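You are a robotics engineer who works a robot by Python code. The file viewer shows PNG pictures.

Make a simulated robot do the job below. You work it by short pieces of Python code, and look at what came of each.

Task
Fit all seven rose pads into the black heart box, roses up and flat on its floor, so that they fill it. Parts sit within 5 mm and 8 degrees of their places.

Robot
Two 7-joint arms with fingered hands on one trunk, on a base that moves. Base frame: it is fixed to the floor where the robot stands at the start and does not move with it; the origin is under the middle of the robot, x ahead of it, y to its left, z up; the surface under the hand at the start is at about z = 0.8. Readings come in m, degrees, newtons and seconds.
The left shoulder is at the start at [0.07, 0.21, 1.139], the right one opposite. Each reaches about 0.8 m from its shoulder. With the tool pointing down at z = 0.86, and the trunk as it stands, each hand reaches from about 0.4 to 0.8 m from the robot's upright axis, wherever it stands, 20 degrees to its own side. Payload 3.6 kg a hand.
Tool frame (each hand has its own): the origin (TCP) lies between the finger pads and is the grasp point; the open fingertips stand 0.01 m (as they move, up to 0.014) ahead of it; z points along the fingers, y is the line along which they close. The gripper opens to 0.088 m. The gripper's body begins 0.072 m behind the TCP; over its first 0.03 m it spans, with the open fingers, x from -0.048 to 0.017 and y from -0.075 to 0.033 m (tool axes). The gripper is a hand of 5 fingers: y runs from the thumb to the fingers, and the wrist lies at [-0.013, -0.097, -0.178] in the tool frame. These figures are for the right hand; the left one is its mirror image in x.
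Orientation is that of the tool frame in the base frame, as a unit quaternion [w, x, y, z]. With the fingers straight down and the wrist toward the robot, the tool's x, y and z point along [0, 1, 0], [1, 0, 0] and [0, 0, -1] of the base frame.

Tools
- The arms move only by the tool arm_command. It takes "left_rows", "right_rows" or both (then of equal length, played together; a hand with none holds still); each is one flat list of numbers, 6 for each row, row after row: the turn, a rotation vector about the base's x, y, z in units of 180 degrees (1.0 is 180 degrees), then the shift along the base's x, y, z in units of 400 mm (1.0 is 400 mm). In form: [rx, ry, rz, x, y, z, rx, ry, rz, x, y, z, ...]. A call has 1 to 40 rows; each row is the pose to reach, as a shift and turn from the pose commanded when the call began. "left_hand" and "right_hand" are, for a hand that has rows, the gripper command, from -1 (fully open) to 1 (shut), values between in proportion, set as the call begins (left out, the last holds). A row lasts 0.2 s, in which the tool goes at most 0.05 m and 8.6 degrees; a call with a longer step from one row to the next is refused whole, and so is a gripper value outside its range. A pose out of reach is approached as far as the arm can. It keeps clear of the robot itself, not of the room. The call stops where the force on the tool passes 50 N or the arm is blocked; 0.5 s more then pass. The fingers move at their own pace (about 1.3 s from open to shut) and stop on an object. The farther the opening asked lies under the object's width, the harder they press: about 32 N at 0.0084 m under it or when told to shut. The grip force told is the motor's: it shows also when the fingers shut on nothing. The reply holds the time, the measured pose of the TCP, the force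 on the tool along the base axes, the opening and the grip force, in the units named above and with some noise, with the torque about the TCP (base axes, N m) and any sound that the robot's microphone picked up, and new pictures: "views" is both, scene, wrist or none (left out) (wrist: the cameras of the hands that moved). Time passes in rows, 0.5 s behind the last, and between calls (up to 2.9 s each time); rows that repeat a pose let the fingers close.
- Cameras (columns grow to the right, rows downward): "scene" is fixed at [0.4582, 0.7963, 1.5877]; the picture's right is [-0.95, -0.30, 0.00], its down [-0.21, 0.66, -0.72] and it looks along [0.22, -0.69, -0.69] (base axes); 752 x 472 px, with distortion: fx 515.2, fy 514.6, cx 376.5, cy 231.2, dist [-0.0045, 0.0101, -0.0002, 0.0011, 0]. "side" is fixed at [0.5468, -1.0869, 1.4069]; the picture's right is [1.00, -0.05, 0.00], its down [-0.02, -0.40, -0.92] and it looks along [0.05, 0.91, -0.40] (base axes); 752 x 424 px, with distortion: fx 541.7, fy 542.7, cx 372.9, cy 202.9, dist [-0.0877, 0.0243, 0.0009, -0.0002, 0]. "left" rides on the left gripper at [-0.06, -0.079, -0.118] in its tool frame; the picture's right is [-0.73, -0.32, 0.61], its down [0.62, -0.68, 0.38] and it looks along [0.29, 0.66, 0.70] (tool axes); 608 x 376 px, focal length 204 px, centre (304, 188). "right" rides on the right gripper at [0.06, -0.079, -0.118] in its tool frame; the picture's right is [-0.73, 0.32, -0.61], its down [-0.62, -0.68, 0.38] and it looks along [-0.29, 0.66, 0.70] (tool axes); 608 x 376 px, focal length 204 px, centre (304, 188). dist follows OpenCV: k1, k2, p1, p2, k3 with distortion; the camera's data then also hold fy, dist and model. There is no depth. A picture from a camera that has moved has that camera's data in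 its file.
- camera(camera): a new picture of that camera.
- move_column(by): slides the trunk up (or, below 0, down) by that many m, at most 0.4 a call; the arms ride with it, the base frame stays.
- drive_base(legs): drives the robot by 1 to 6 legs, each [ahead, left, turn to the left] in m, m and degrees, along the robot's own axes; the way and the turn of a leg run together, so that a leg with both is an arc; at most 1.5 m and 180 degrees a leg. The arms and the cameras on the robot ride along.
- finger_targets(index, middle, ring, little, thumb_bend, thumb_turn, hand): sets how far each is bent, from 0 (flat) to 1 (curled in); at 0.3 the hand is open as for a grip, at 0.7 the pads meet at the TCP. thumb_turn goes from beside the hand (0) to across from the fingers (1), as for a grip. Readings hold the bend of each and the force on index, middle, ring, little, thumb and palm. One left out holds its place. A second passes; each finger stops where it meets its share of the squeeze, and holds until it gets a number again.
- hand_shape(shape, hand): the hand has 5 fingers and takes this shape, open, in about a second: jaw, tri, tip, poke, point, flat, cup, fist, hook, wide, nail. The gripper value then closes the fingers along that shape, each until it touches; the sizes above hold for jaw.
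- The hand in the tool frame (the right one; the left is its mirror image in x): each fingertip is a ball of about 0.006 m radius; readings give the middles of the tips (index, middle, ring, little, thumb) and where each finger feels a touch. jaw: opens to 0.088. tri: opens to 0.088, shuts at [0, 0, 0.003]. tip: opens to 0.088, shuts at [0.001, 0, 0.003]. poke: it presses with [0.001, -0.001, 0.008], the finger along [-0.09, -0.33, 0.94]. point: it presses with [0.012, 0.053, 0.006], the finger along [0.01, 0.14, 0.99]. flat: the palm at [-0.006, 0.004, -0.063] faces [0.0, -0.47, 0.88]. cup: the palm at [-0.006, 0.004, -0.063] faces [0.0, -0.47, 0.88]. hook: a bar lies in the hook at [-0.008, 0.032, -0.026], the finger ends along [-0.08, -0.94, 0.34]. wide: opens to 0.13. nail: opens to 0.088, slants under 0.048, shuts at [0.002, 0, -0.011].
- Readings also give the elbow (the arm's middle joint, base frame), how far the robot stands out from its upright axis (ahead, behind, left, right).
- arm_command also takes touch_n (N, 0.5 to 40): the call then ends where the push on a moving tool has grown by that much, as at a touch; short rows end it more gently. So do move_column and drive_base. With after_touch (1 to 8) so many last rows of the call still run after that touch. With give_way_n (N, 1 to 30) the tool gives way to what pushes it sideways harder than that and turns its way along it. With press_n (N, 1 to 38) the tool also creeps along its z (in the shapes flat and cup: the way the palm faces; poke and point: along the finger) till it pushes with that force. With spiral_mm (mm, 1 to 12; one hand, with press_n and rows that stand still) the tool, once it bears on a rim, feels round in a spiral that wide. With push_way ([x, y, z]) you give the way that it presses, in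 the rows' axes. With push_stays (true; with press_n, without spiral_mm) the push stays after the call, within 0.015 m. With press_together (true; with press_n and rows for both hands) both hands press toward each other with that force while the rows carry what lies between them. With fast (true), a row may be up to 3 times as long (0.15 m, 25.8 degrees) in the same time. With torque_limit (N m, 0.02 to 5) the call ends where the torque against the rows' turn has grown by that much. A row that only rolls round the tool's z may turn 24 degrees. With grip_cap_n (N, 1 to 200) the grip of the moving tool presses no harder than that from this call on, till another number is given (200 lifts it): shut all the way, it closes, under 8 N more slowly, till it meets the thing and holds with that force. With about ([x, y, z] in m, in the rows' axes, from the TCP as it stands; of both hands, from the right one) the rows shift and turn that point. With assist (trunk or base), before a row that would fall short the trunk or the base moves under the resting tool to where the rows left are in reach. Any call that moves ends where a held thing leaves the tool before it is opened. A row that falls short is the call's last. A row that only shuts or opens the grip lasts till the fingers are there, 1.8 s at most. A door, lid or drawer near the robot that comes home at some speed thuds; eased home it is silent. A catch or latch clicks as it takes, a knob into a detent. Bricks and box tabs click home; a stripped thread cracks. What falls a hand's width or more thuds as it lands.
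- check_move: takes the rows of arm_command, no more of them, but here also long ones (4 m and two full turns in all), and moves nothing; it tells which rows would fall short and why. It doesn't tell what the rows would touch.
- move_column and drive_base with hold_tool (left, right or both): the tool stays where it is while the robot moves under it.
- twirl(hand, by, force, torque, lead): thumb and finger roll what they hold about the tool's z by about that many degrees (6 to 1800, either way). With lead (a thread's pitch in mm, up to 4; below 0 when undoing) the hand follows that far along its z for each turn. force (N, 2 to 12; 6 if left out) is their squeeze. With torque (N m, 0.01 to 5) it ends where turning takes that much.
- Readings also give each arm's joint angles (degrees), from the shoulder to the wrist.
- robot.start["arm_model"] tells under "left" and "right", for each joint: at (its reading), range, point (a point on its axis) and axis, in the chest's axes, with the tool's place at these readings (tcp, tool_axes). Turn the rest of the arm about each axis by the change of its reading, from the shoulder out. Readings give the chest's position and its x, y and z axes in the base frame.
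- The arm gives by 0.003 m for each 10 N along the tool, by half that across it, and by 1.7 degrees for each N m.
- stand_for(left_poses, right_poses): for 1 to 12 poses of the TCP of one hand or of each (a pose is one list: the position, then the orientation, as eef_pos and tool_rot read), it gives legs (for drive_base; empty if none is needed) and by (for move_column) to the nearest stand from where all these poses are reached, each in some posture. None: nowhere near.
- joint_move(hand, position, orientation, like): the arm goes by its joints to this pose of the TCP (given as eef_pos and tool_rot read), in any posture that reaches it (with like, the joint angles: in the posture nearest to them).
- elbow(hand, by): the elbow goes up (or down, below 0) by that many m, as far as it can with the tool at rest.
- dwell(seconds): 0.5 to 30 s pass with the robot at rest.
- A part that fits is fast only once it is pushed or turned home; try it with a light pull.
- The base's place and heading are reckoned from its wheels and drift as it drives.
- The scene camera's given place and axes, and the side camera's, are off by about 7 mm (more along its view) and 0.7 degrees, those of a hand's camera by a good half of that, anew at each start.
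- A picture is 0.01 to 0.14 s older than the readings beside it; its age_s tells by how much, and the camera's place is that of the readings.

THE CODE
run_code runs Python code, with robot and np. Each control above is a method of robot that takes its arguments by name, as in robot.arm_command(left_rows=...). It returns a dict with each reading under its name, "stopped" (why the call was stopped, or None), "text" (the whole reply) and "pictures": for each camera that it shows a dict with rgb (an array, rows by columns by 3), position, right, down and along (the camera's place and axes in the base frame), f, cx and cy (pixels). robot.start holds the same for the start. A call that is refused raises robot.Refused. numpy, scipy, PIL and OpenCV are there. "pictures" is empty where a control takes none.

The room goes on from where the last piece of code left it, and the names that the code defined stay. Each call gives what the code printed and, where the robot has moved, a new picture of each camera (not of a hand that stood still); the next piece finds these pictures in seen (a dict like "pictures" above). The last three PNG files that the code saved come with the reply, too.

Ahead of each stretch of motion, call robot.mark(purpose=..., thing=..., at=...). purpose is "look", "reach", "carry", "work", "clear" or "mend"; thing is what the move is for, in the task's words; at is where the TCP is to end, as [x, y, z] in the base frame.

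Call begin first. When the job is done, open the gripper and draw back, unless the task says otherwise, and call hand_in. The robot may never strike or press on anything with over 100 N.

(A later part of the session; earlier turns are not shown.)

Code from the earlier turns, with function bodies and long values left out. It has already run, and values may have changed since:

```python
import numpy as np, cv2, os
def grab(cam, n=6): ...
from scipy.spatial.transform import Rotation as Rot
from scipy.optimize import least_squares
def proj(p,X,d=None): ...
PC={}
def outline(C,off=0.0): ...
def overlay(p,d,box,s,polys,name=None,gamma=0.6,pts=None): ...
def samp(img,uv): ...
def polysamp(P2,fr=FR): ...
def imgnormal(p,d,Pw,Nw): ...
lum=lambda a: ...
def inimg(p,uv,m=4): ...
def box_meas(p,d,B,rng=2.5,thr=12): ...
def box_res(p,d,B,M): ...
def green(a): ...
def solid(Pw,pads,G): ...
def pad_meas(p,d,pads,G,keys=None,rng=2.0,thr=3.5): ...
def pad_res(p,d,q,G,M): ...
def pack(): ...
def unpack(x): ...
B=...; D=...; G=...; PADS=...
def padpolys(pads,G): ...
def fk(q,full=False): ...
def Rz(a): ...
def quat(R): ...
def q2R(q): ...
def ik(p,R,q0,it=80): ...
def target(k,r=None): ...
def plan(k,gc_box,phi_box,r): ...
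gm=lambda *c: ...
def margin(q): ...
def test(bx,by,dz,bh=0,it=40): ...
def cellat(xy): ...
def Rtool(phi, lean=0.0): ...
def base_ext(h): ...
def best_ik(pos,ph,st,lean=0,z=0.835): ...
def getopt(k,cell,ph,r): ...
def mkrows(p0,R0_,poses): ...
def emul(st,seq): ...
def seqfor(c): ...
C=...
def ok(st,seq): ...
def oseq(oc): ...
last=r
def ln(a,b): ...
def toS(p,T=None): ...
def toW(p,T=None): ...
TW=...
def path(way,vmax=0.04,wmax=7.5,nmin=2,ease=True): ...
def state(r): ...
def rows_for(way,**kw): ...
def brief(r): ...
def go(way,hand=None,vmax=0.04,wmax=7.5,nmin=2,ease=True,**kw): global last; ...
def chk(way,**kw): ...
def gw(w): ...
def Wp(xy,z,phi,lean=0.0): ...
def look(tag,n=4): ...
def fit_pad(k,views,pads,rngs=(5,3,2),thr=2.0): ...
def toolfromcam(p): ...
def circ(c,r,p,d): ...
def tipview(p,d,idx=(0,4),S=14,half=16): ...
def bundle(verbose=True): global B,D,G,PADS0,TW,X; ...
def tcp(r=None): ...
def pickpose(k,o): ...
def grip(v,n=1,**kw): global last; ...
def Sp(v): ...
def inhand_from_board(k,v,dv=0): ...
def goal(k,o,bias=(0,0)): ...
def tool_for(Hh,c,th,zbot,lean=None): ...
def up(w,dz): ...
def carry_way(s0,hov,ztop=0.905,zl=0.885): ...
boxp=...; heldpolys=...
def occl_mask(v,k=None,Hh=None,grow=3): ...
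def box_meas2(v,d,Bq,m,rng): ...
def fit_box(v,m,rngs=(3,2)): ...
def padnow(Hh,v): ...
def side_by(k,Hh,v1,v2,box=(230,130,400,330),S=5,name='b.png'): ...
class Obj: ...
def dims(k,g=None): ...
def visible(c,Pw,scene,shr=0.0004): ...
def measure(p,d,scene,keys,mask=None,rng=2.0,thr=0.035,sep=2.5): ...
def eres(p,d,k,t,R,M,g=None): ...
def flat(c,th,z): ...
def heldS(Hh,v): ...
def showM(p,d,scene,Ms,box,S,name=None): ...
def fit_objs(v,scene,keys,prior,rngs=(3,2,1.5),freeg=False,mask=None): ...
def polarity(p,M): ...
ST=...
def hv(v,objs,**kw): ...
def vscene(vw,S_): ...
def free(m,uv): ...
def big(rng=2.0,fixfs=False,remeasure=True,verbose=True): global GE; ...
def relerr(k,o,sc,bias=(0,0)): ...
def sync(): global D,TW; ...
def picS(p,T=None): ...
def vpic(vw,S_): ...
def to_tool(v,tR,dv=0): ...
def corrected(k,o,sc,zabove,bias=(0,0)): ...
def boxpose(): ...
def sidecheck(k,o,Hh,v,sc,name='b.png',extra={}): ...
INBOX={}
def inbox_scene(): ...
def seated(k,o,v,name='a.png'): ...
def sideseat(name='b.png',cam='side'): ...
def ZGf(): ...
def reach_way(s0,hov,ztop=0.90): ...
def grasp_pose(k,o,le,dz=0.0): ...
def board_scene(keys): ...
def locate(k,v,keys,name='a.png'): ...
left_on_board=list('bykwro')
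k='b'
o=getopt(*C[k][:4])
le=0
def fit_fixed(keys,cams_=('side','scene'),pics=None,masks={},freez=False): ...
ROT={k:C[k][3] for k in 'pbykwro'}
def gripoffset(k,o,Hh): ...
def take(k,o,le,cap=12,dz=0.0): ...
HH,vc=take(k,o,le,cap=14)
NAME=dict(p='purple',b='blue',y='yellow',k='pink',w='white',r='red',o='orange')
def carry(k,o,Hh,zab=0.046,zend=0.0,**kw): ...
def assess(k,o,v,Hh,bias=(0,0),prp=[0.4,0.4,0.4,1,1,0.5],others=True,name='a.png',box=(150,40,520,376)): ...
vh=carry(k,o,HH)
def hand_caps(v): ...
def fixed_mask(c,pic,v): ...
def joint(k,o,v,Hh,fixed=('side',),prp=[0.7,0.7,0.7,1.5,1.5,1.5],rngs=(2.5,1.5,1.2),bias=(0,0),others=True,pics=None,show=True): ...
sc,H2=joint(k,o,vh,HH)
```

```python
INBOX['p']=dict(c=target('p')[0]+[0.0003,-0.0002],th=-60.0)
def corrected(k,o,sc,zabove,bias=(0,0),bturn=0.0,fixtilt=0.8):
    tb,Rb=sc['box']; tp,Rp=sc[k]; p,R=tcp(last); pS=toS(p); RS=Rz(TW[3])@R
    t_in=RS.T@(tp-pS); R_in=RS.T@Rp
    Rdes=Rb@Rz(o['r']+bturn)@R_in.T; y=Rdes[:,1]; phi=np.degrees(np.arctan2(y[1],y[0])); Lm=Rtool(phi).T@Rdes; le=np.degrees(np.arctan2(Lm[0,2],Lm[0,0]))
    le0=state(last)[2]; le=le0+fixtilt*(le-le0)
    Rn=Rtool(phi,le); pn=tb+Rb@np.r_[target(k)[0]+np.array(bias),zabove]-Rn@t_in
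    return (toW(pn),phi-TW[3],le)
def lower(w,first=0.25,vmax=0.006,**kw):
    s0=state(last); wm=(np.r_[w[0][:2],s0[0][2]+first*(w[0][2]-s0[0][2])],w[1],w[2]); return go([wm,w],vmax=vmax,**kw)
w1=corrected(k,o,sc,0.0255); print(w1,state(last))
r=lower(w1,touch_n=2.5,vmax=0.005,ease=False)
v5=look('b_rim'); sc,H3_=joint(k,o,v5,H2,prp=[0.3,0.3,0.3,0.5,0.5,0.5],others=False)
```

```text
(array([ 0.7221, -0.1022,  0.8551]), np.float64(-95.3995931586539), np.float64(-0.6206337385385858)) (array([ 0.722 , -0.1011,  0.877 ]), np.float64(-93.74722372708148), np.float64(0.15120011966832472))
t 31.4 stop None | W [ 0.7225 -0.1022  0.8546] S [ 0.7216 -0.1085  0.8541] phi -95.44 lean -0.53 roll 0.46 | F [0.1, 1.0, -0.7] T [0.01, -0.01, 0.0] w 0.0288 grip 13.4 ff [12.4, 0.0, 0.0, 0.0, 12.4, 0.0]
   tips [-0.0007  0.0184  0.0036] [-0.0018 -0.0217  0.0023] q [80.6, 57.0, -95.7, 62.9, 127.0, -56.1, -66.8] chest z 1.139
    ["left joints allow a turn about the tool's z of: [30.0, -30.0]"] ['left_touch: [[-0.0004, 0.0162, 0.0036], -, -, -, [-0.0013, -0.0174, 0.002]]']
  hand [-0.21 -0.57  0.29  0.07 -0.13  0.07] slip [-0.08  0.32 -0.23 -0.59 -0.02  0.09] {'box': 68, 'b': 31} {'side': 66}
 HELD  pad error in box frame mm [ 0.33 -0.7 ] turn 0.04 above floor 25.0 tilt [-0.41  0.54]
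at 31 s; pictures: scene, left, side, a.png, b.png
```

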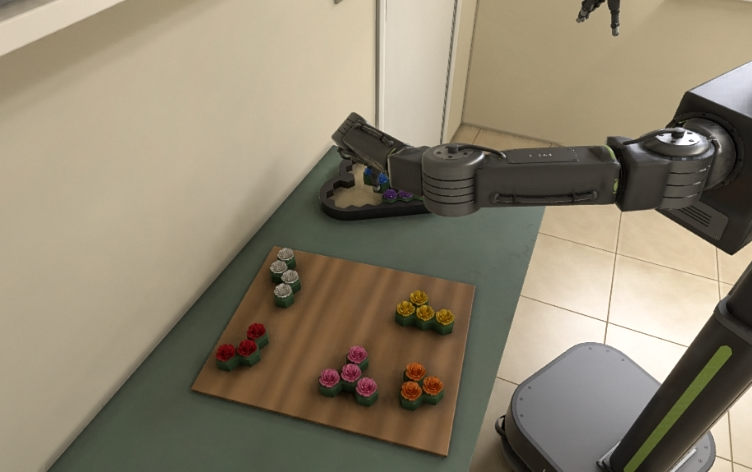

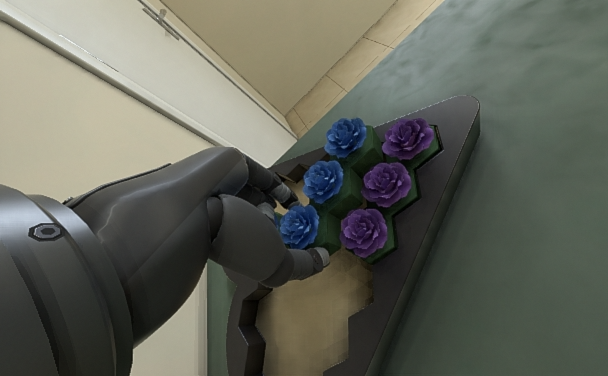

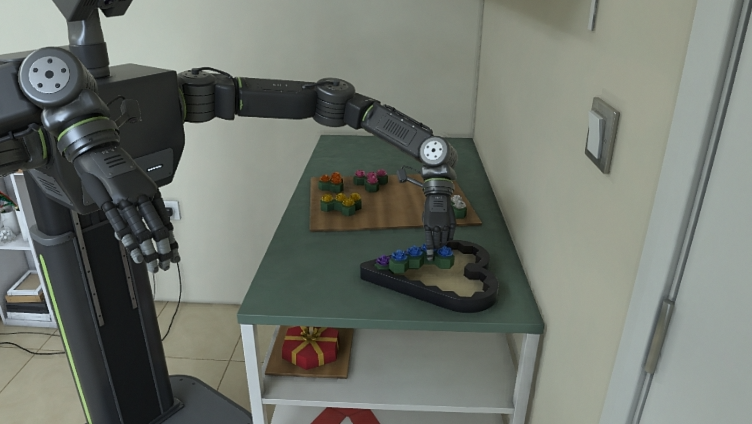

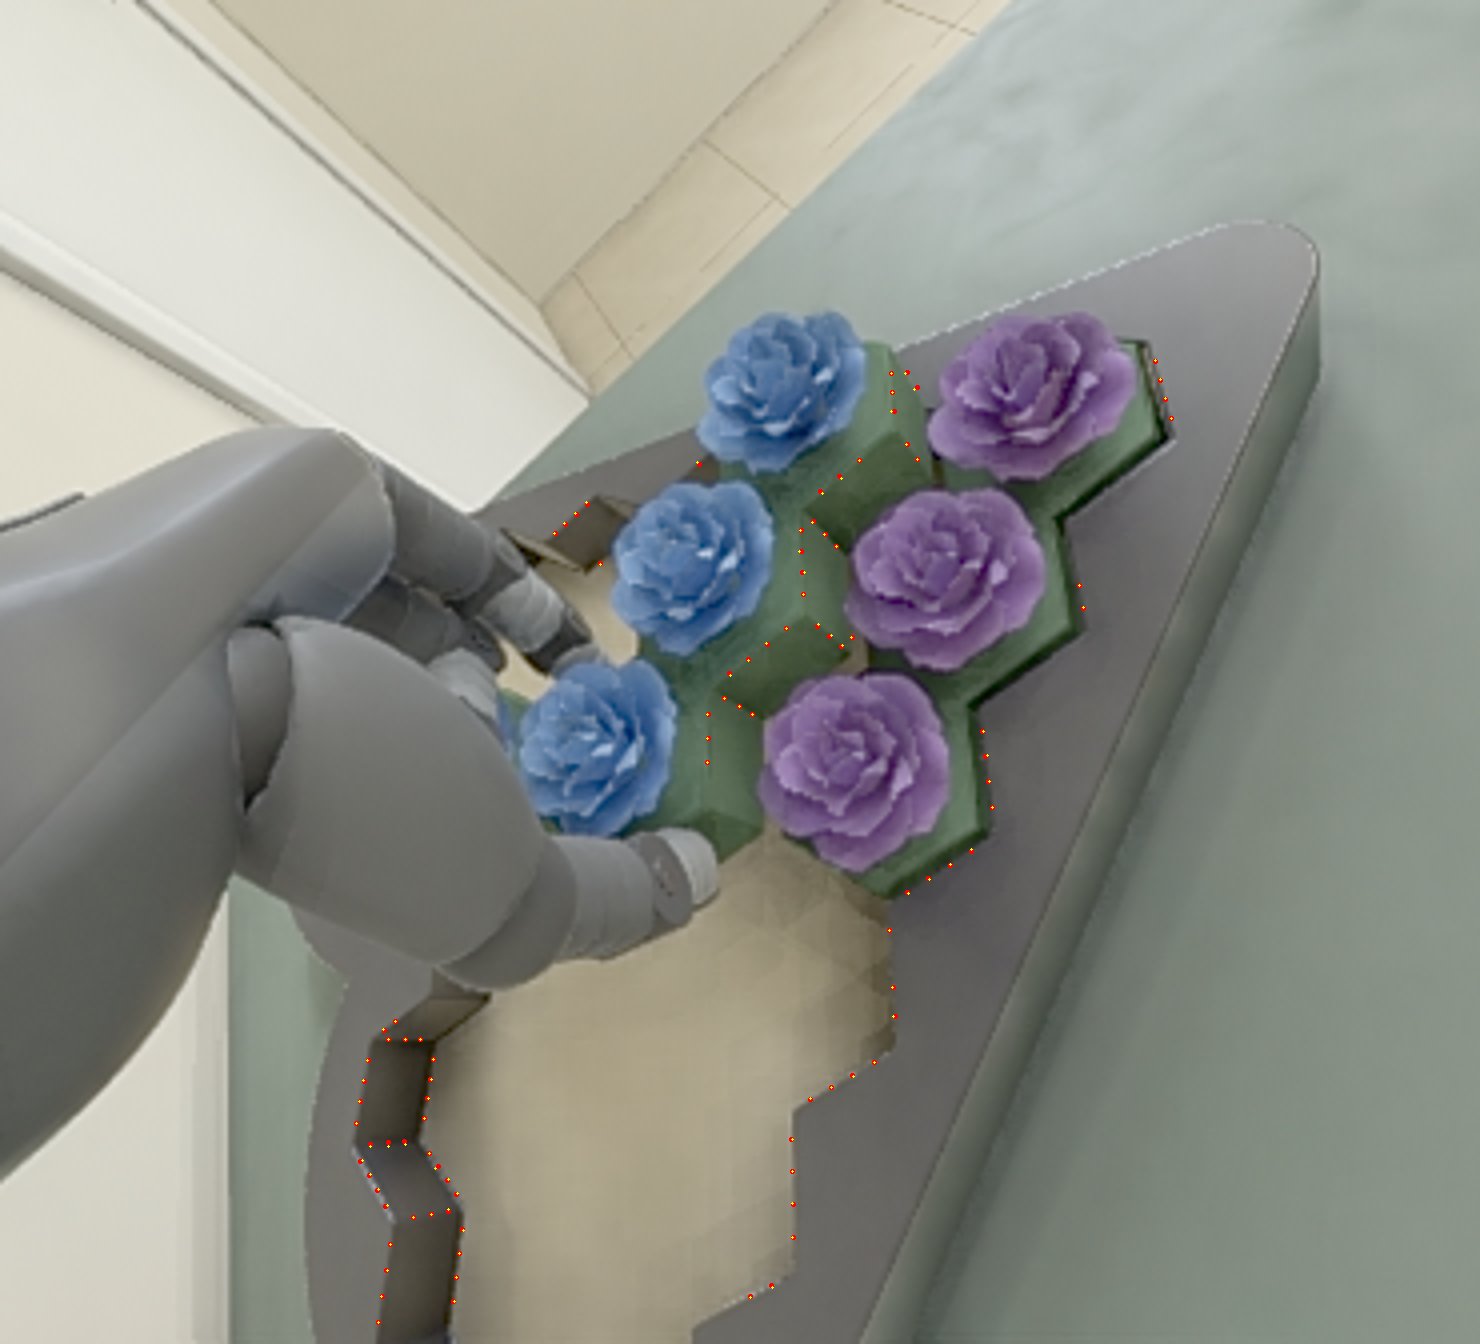

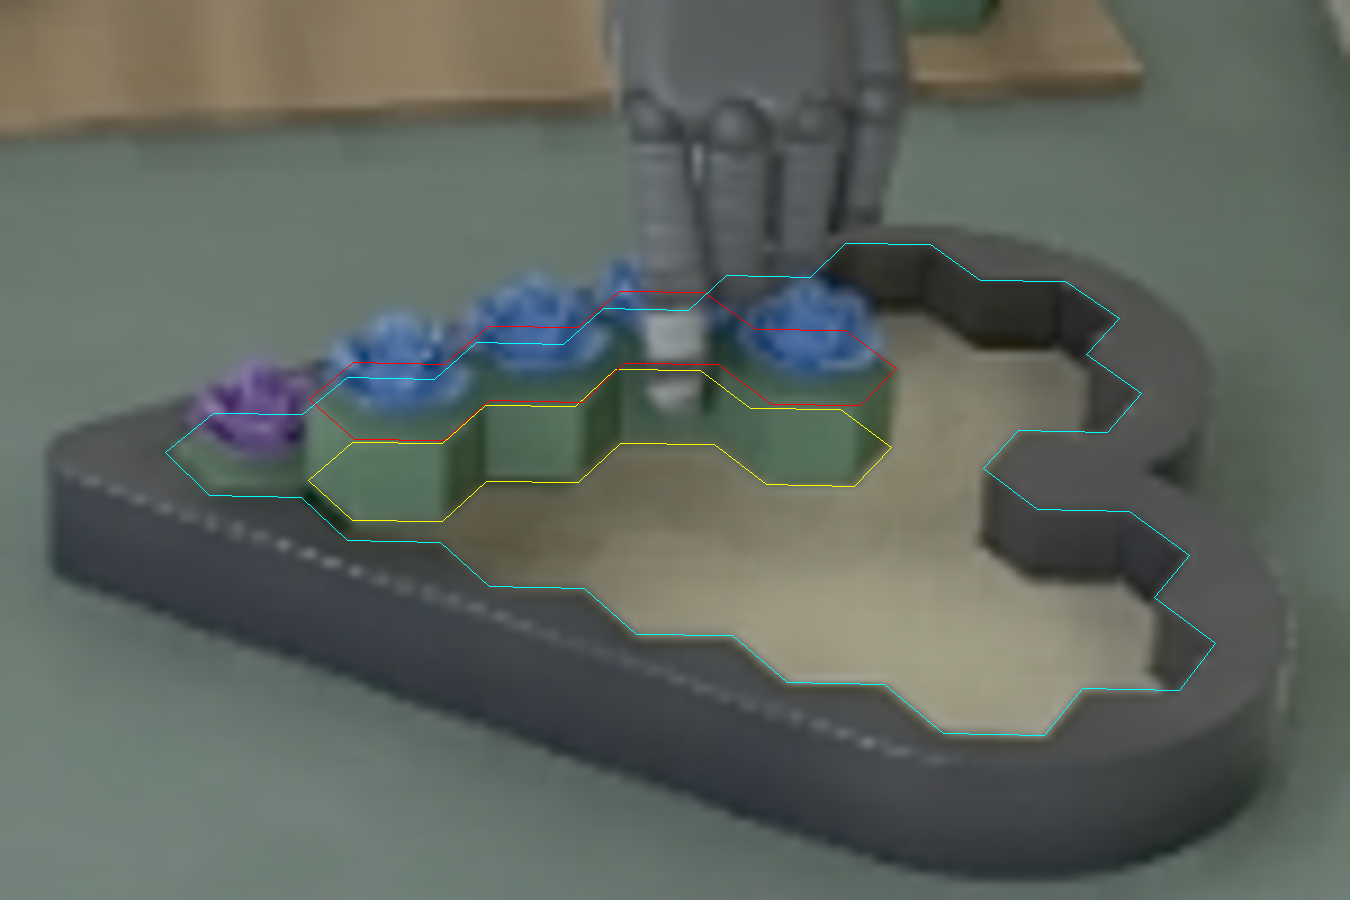

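```python
w2=corrected(k,o,sc,-0.001,bias=(0.0,-0.0001),fixtilt=0.3)
r=lower(w2,first=0.1,touch_n=2.5,vmax=0.004,ease=False)
v6=look('b_in'); sc,H4=joint(k,o,v6,H3_,prp=[0.5,0.5,0.5,1,1,1],others=False)
```

```text
t 33.7 stop stopped in row 7 (left hand): the force on the tool changed by as much as was asked; the commanded pose now lies on the row's line, as far along as the tool got | W [ 0.7216 -0.1014  0.831 ] S [ 0.7208 -0.1078  0.8305] phi -95.42 lean -0.72 roll -0.11 | F [0.0, -0.5, 0.3] T [-0.02, 0.01, 0.06] w 0.0288 grip 14.2 ff [12.8, 0.0, 0.0, 0.0, 12.4, 0.0]
   tips [-0.0015  0.02    0.0037] [-0.0009 -0.0219  0.0019] q [77.3, 55.6, -94.8, 60.6, 127.4, -55.0, -68.9] chest z 1.139
    ["left joints allow a turn about the tool's z of: [20.0, -30.0]", "stopped in row 7 (left hand): the force on the tool changed by as much as was asked; the commanded pose now lies on the row's line, as far along as the tool got"] ['left_touch: [[-0.0008, 0.0173, 0.0035], -, -, -, [-0.0014, -0.0179, 0.0013]]']
  hand [ 0.02 -0.26 -0.37  0.02 -0.07  0.02] slip [-0.05  0.05 -0.38 -0.99  0.24 -0.97] {'box': 97, 'b': 2} {'side': 52}
 HELD  pad error in box frame mm [-0.84  0.48] turn -0.96 above floor 0.6 tilt [-0.01  1.02]
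at 34 s; pictures: scene, left, side, a.png, b.png
```

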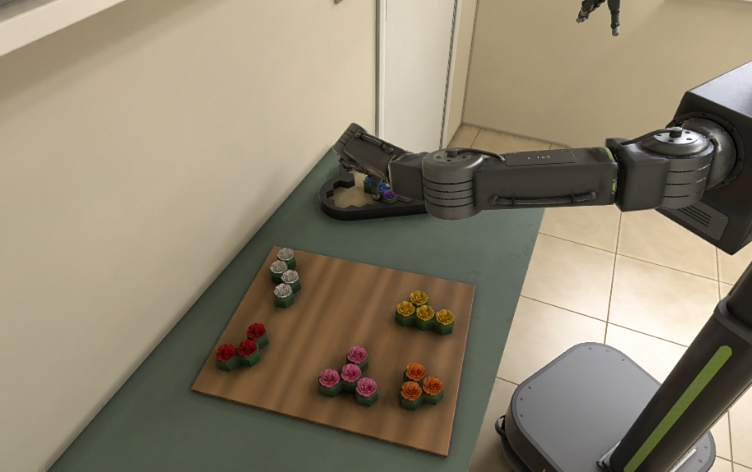

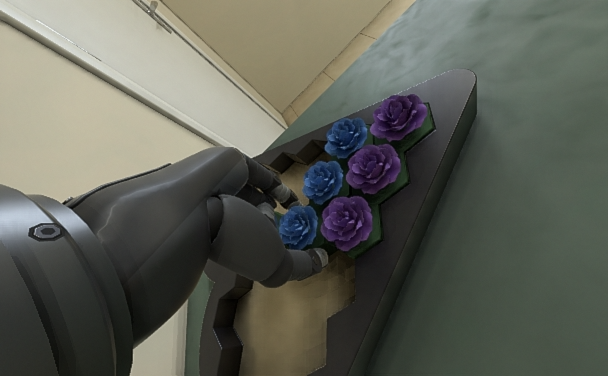

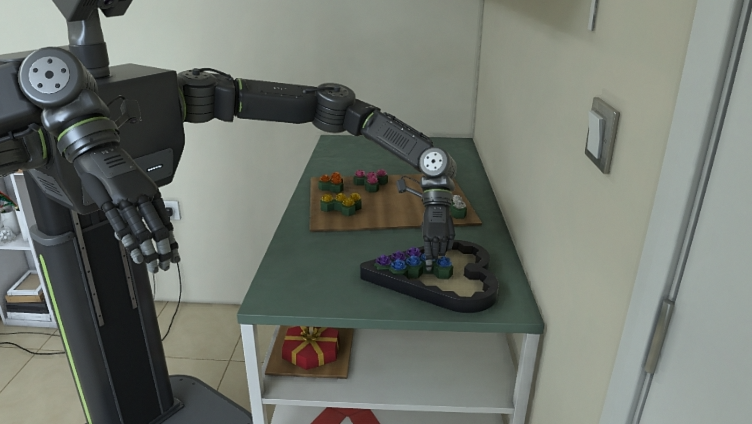

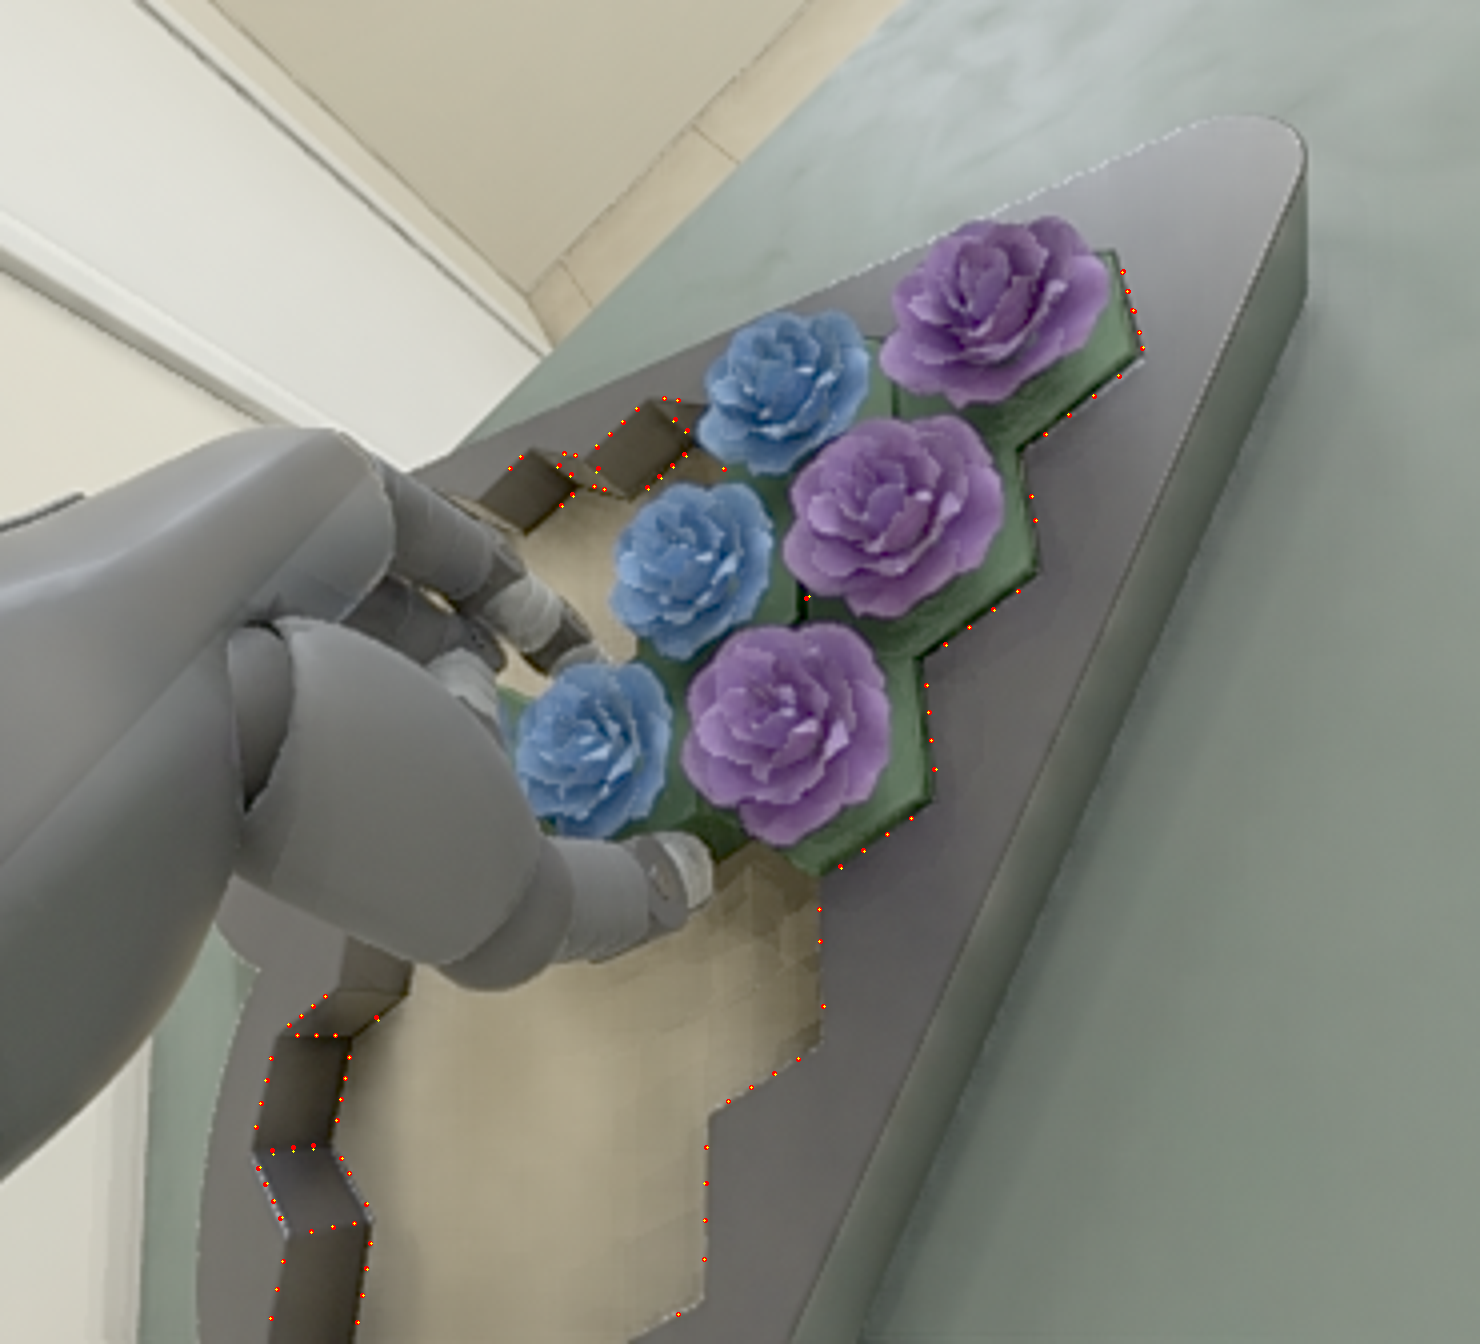

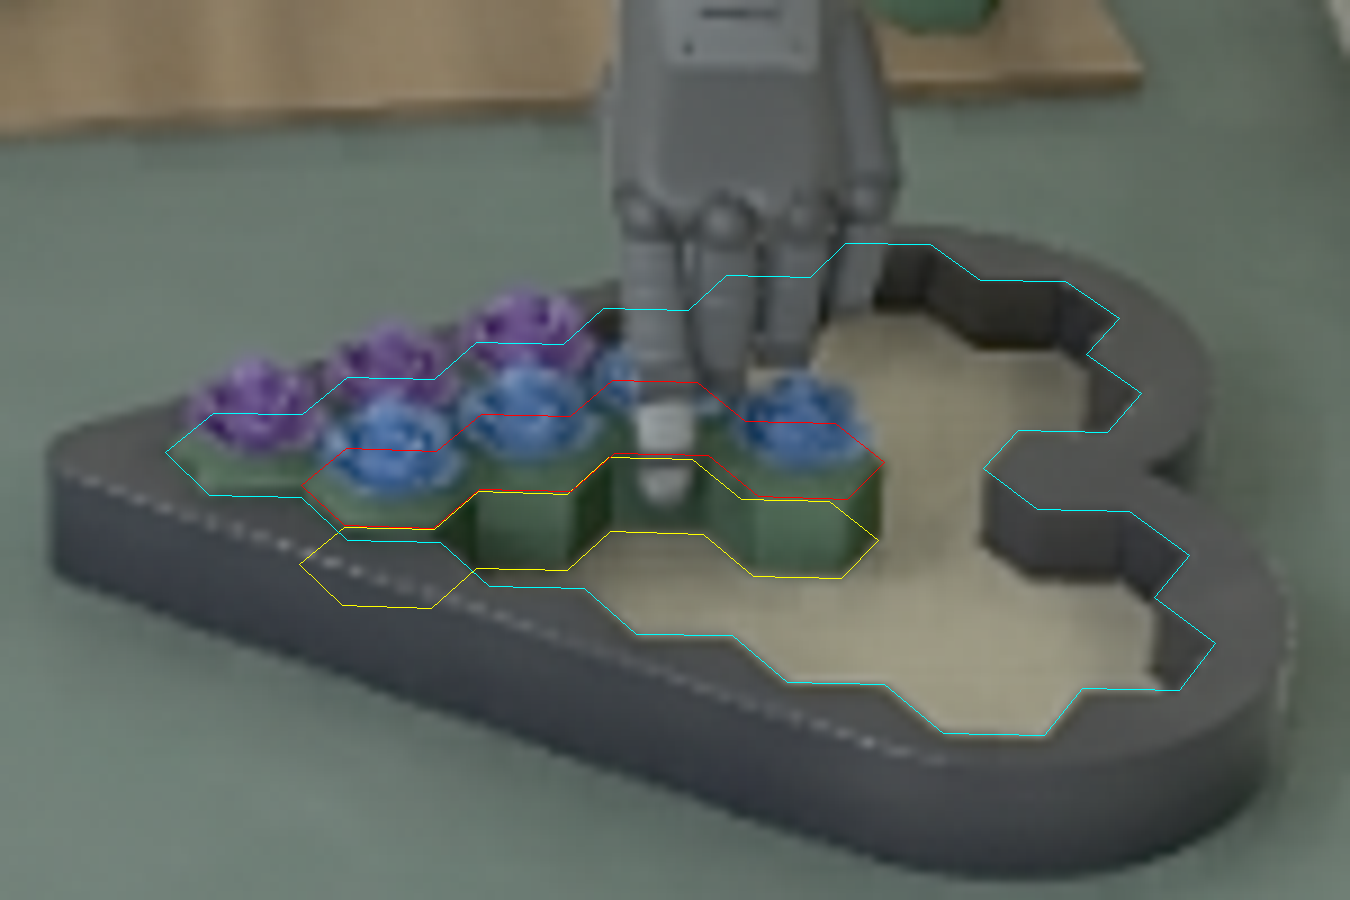

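```python
robot.mark(purpose='clear',thing='blue rose pad',at=[float(x) for x in state(last)[0]+[0,0,0.05]])
r=grip(gw(0.044))
INBOX['b']=dict(c=target('b')[0]+[-0.0006,0.0002],th=-60.4)
k='y'; o=getopt(*C[k][:4]); le=0
def approach(k,o,le,width,h=0.045,way=None):
    gp=grasp_pose(k,o,le); way=way or reach_way(state(last),up(gp,h))
    if not chk(way): return None
    robot.mark(purpose='reach',thing=NAME[k]+' rose pad',at=[float(x) for x in gp[0]])
    go(way,hand=gw(width)); v1=look(k+'_hover'); locate(k,v1,left_on_board); return v1
v1=approach(k,o,le,0.048)
out,bx,pics=fit_fixed(['p','b']); sv=sideseat(); sideseat('c.png','scene')
```

```text
t 35.3 stop None | W [ 0.7216 -0.1012  0.8307] S [ 0.7207 -0.1075  0.8303] phi -95.42 lean -0.73 roll -0.15 | F [-0.7, 0.3, -0.5] T [0.0, 0.01, -0.01] w 0.0437 grip 0.1 ff [0.0, 0.0, 0.0, 0.1, 0.0, 0.0]
   tips [0.     0.0277 0.0031] [ 0.0007 -0.0287  0.0029] q [77.3, 55.6, -94.8, 60.6, 127.4, -55.0, -68.9] chest z 1.139
    ["left joints allow a turn about the tool's z of: [20.0, -30.0]"] []
13 every row is in reach
t 38.5 stop None | W [0.5316 0.2212 0.8738] S [0.5345 0.217  0.8733] phi -117.09 lean 0.12 roll -0.25 | F [0.3, 0.1, 0.5] T [0.04, 0.02, 0.01] w 0.0467 grip 0.1 ff [0.0, 0.0, 0.0, 0.0, 0.0, 0.0]
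   tips [0.0008 0.0301 0.0028] [-0.0003 -0.0301  0.0032] q [70.2, 113.7, -94.5, 100.5, 132.6, -73.2, -107.6] chest z 1.1385
    ["left joints allow a turn about the tool's z of: [90.0, -130.0]"] []
   y 47 d [-0.08  1.86  0.11  0.   -0.01  0.55] sd [0.07 0.12 0.26 0.05 0.05 0.14] med px 0.19
  located y {'c': array([0.5409, 0.2109]), 'th': np.float64(32.791242662193056)} shift mm [-0.1  1.9]
  box shift [-0.04 -0.1   0.04]
   p error mm [-0.06  0.1 ] turn 1.74 z,tilt [ 0. -0.  0.] {'side': 1, 'scene': 6}
   b error mm [-0.79  1.09] turn -0.80 z,tilt [ 0.6 -0.  -0. ] {'side': 57, 'scene': 17}
at 38 s; pictures: scene, left, side, a.png, b.png, c.png
```

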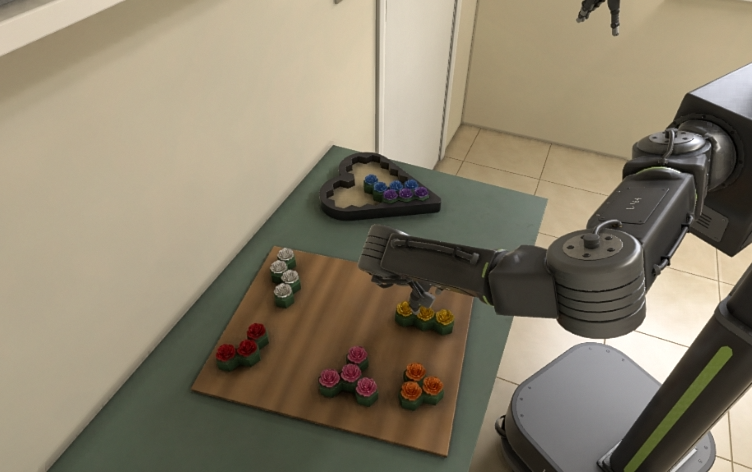

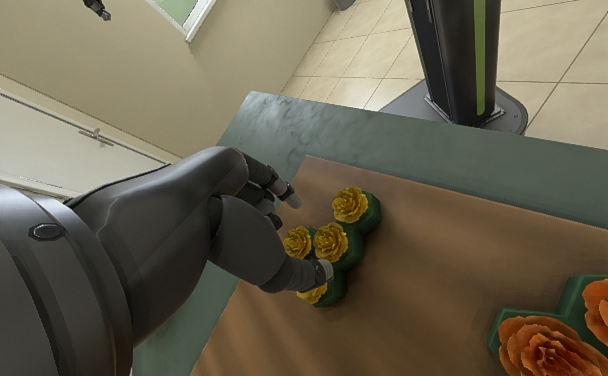

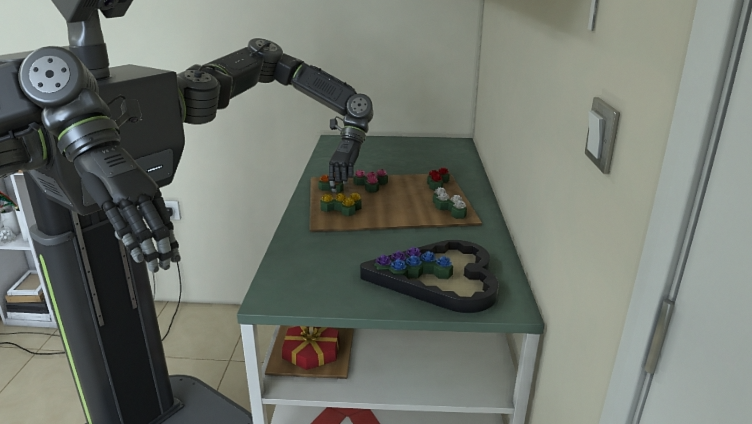

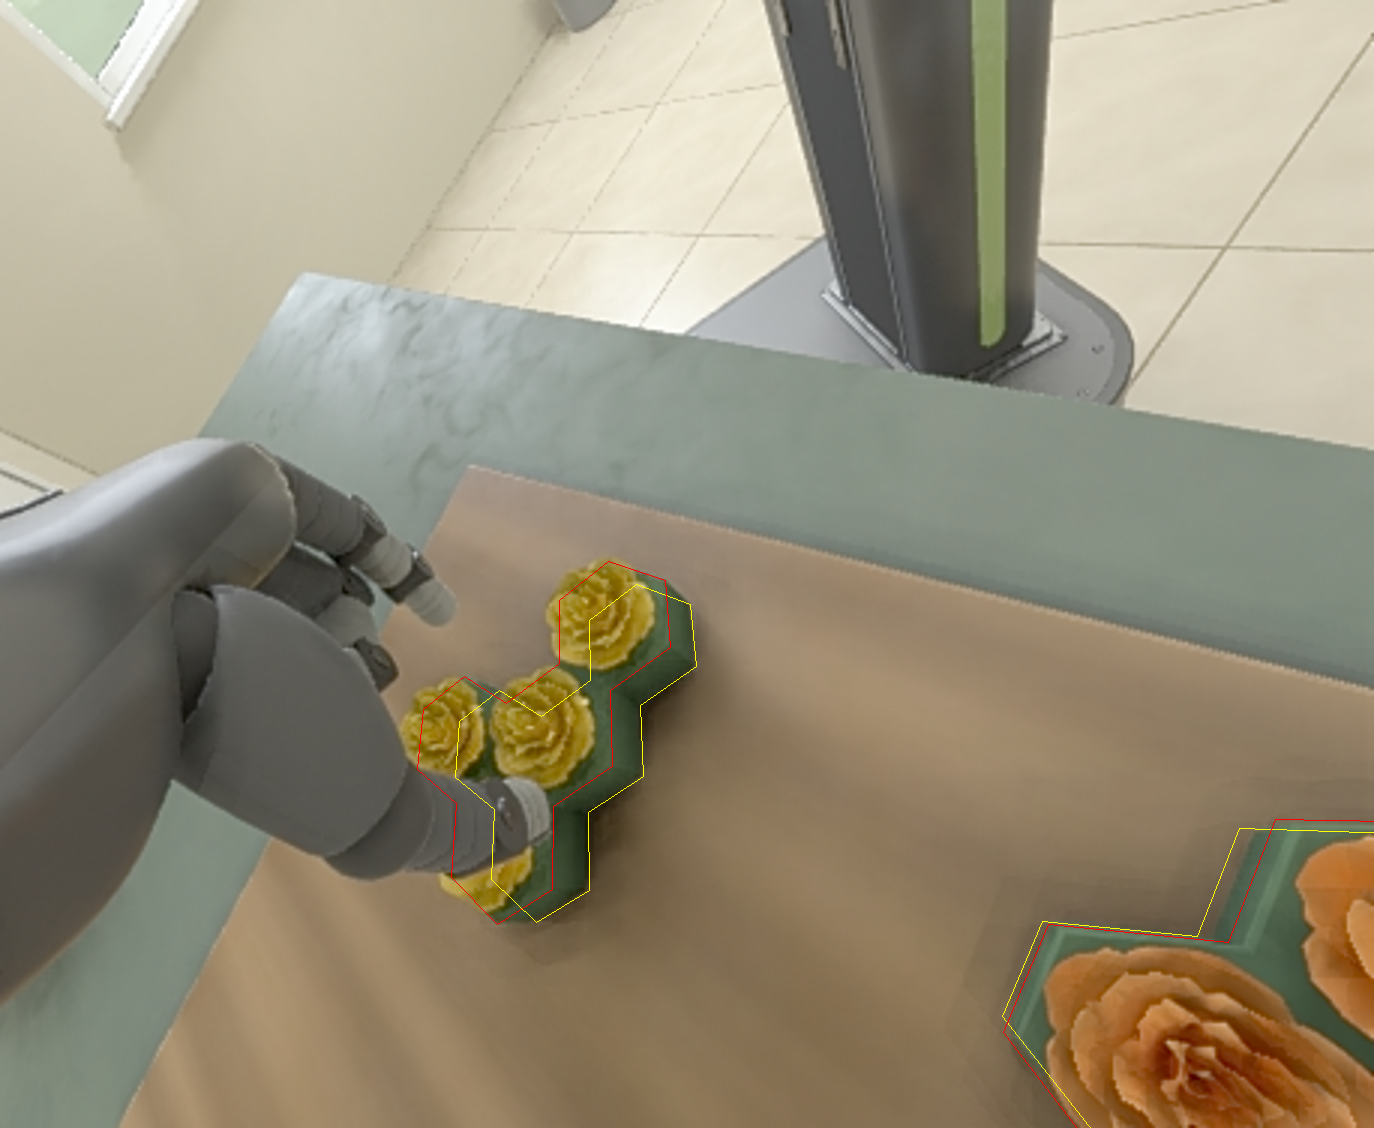

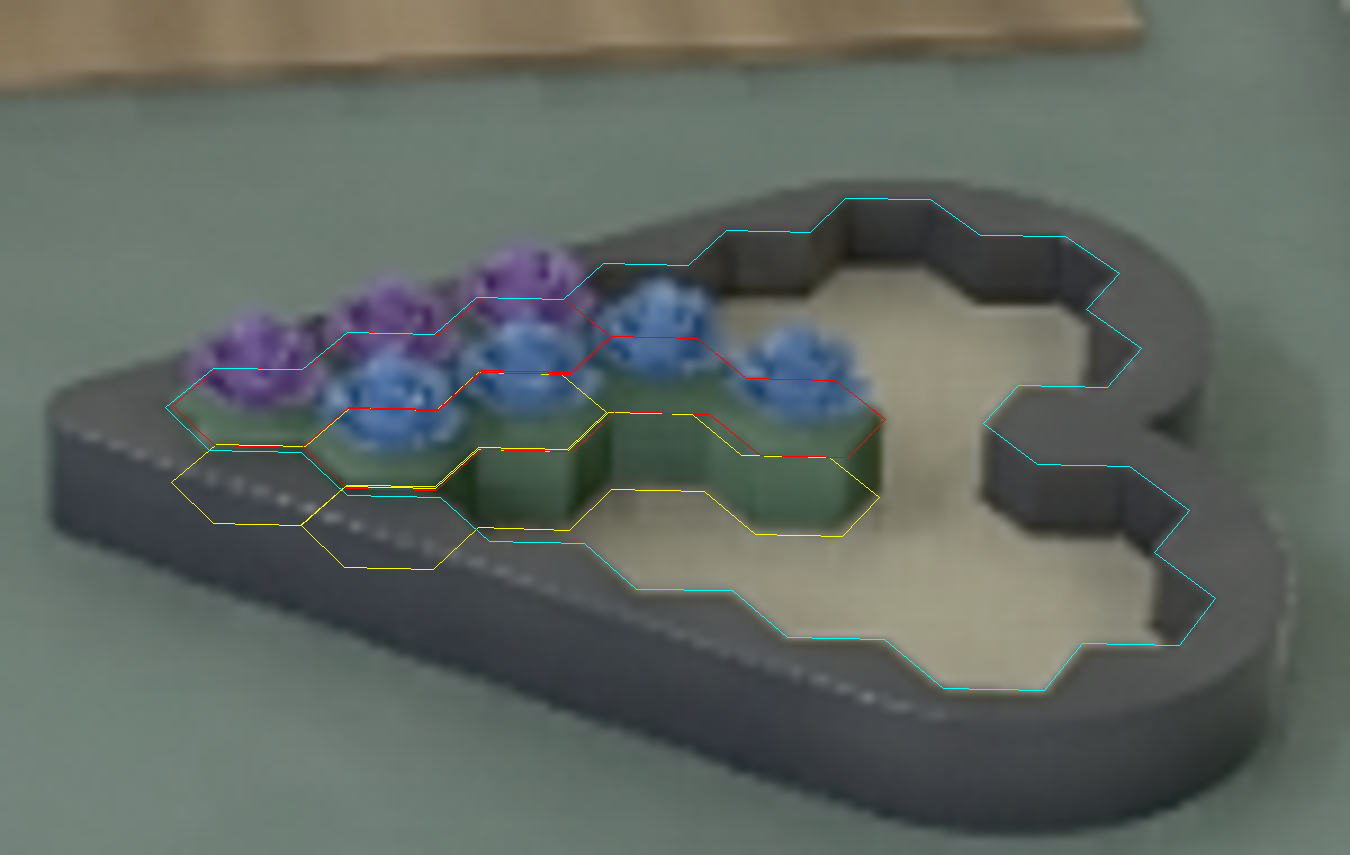

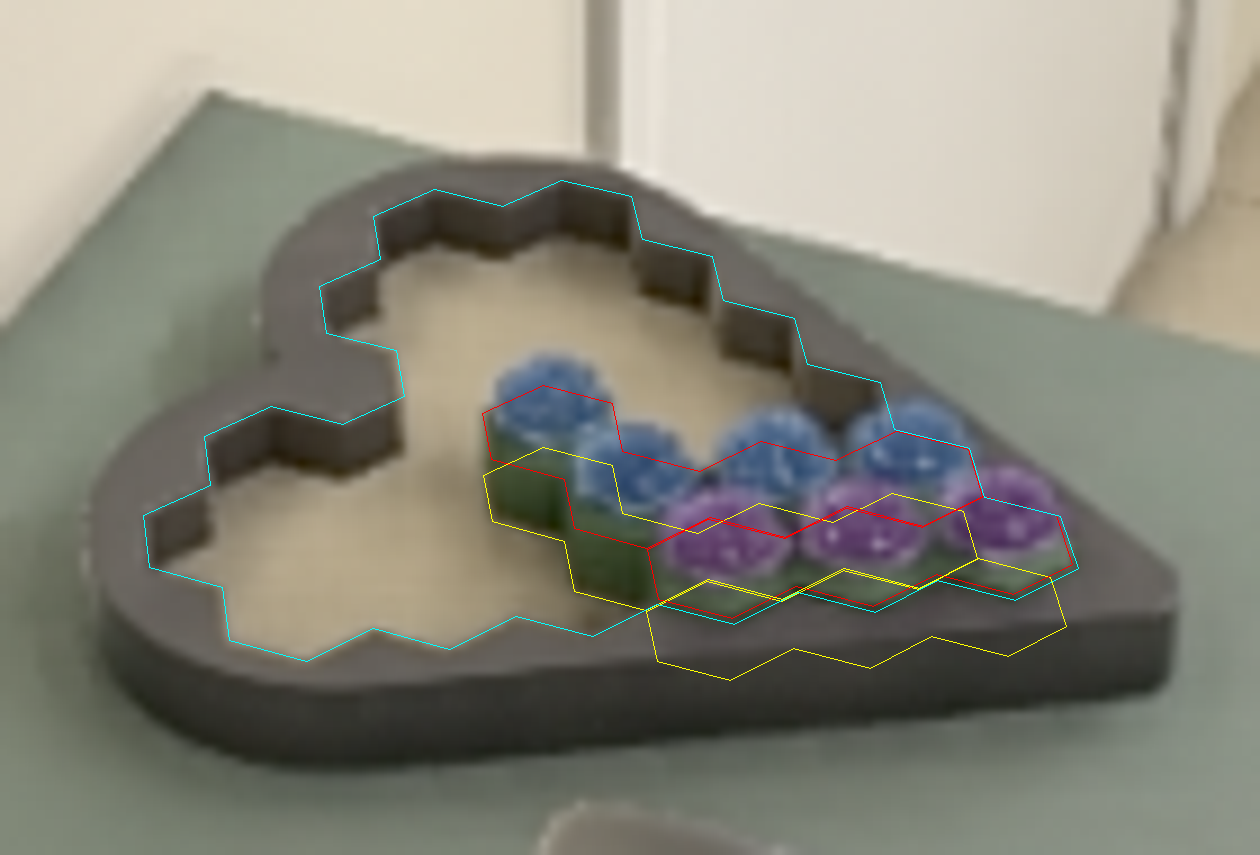

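```python
def settle_est(k,f=0.3):
    q=ST['pose'][k]
    if np.linalg.norm(PADS[k]['c']-q[:2])<0.003: PADS[k]=dict(c=q[:2]+f*(PADS[k]['c']-q[:2]),th=q[2]+f*(PADS[k]['th']-q[2]))
settle_est(k)
HH,vc=take(k,o,le,cap=12)
```

```text
t 40.1 stop None | W [0.534  0.22   0.8302] S [0.5369 0.2158 0.8297] phi -117.12 lean -0.15 roll -0.02 | F [-0.1, -0.1, 0.2] T [0.0, -0.04, 0.0] w 0.0467 grip 0.1 ff [0.1, 0.0, 0.0, 0.0, 0.1, 0.0]
   tips [0.0008 0.0301 0.0028] [-0.0003 -0.0301  0.0032] q [69.5, 109.4, -101.4, 96.8, 134.0, -67.5, -112.6] chest z 1.1385
    ["left joints allow a turn about the tool's z of: [30.0, -120.0]"] []
   y 42 d [ 0.62 -0.49  0.74  0.01  0.01  0.4 ] sd [0.07 0.13 0.28 0.05 0.05 0.15] med px 0.20
  located y {'c': array([0.5416, 0.2091]), 'th': np.float64(32.80106993427085)} shift mm [ 0.6 -0.5]
  grip point, level axes [-0.0005 -0.0006  0.0205]
t 41.7 stop None | W [0.5341 0.2202 0.8304] S [0.537  0.216  0.8299] phi -117.12 lean -0.13 roll -0.07 | F [-0.2, -0.2, 0.9] T [-0.06, -0.02, -0.02] w 0.0305 grip 11.8 ff [10.9, 0.0, 0.0, 0.0, 11.0, 0.0]
   tips [-0.0004  0.0206  0.0033] [ 0.0005 -0.0222  0.0017] q [69.5, 109.4, -101.4, 96.8, 134.0, -67.5, -112.6] chest z 1.1385
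    ["left joints allow a turn about the tool's z of: [30.0, -120.0]"] ['left_touch: [[-0.0009, 0.0164, 0.0035], -, -, -, [-0.0002, -0.0186, 0.0023]]']
   y 36 d [ 0.1   0.64  1.56  0.01  0.   -1.48] sd [0.06 0.12 0.27 0.05 0.05 0.16] med px 0.21
  located y {'c': array([0.5417, 0.2098]), 'th': np.float64(31.317138659315326)} shift mm [0.1 0.6]
  grip point in tool [-0.0006 -0.0013  0.0199]
at 42 s; pictures: scene, left, side, a.png
```

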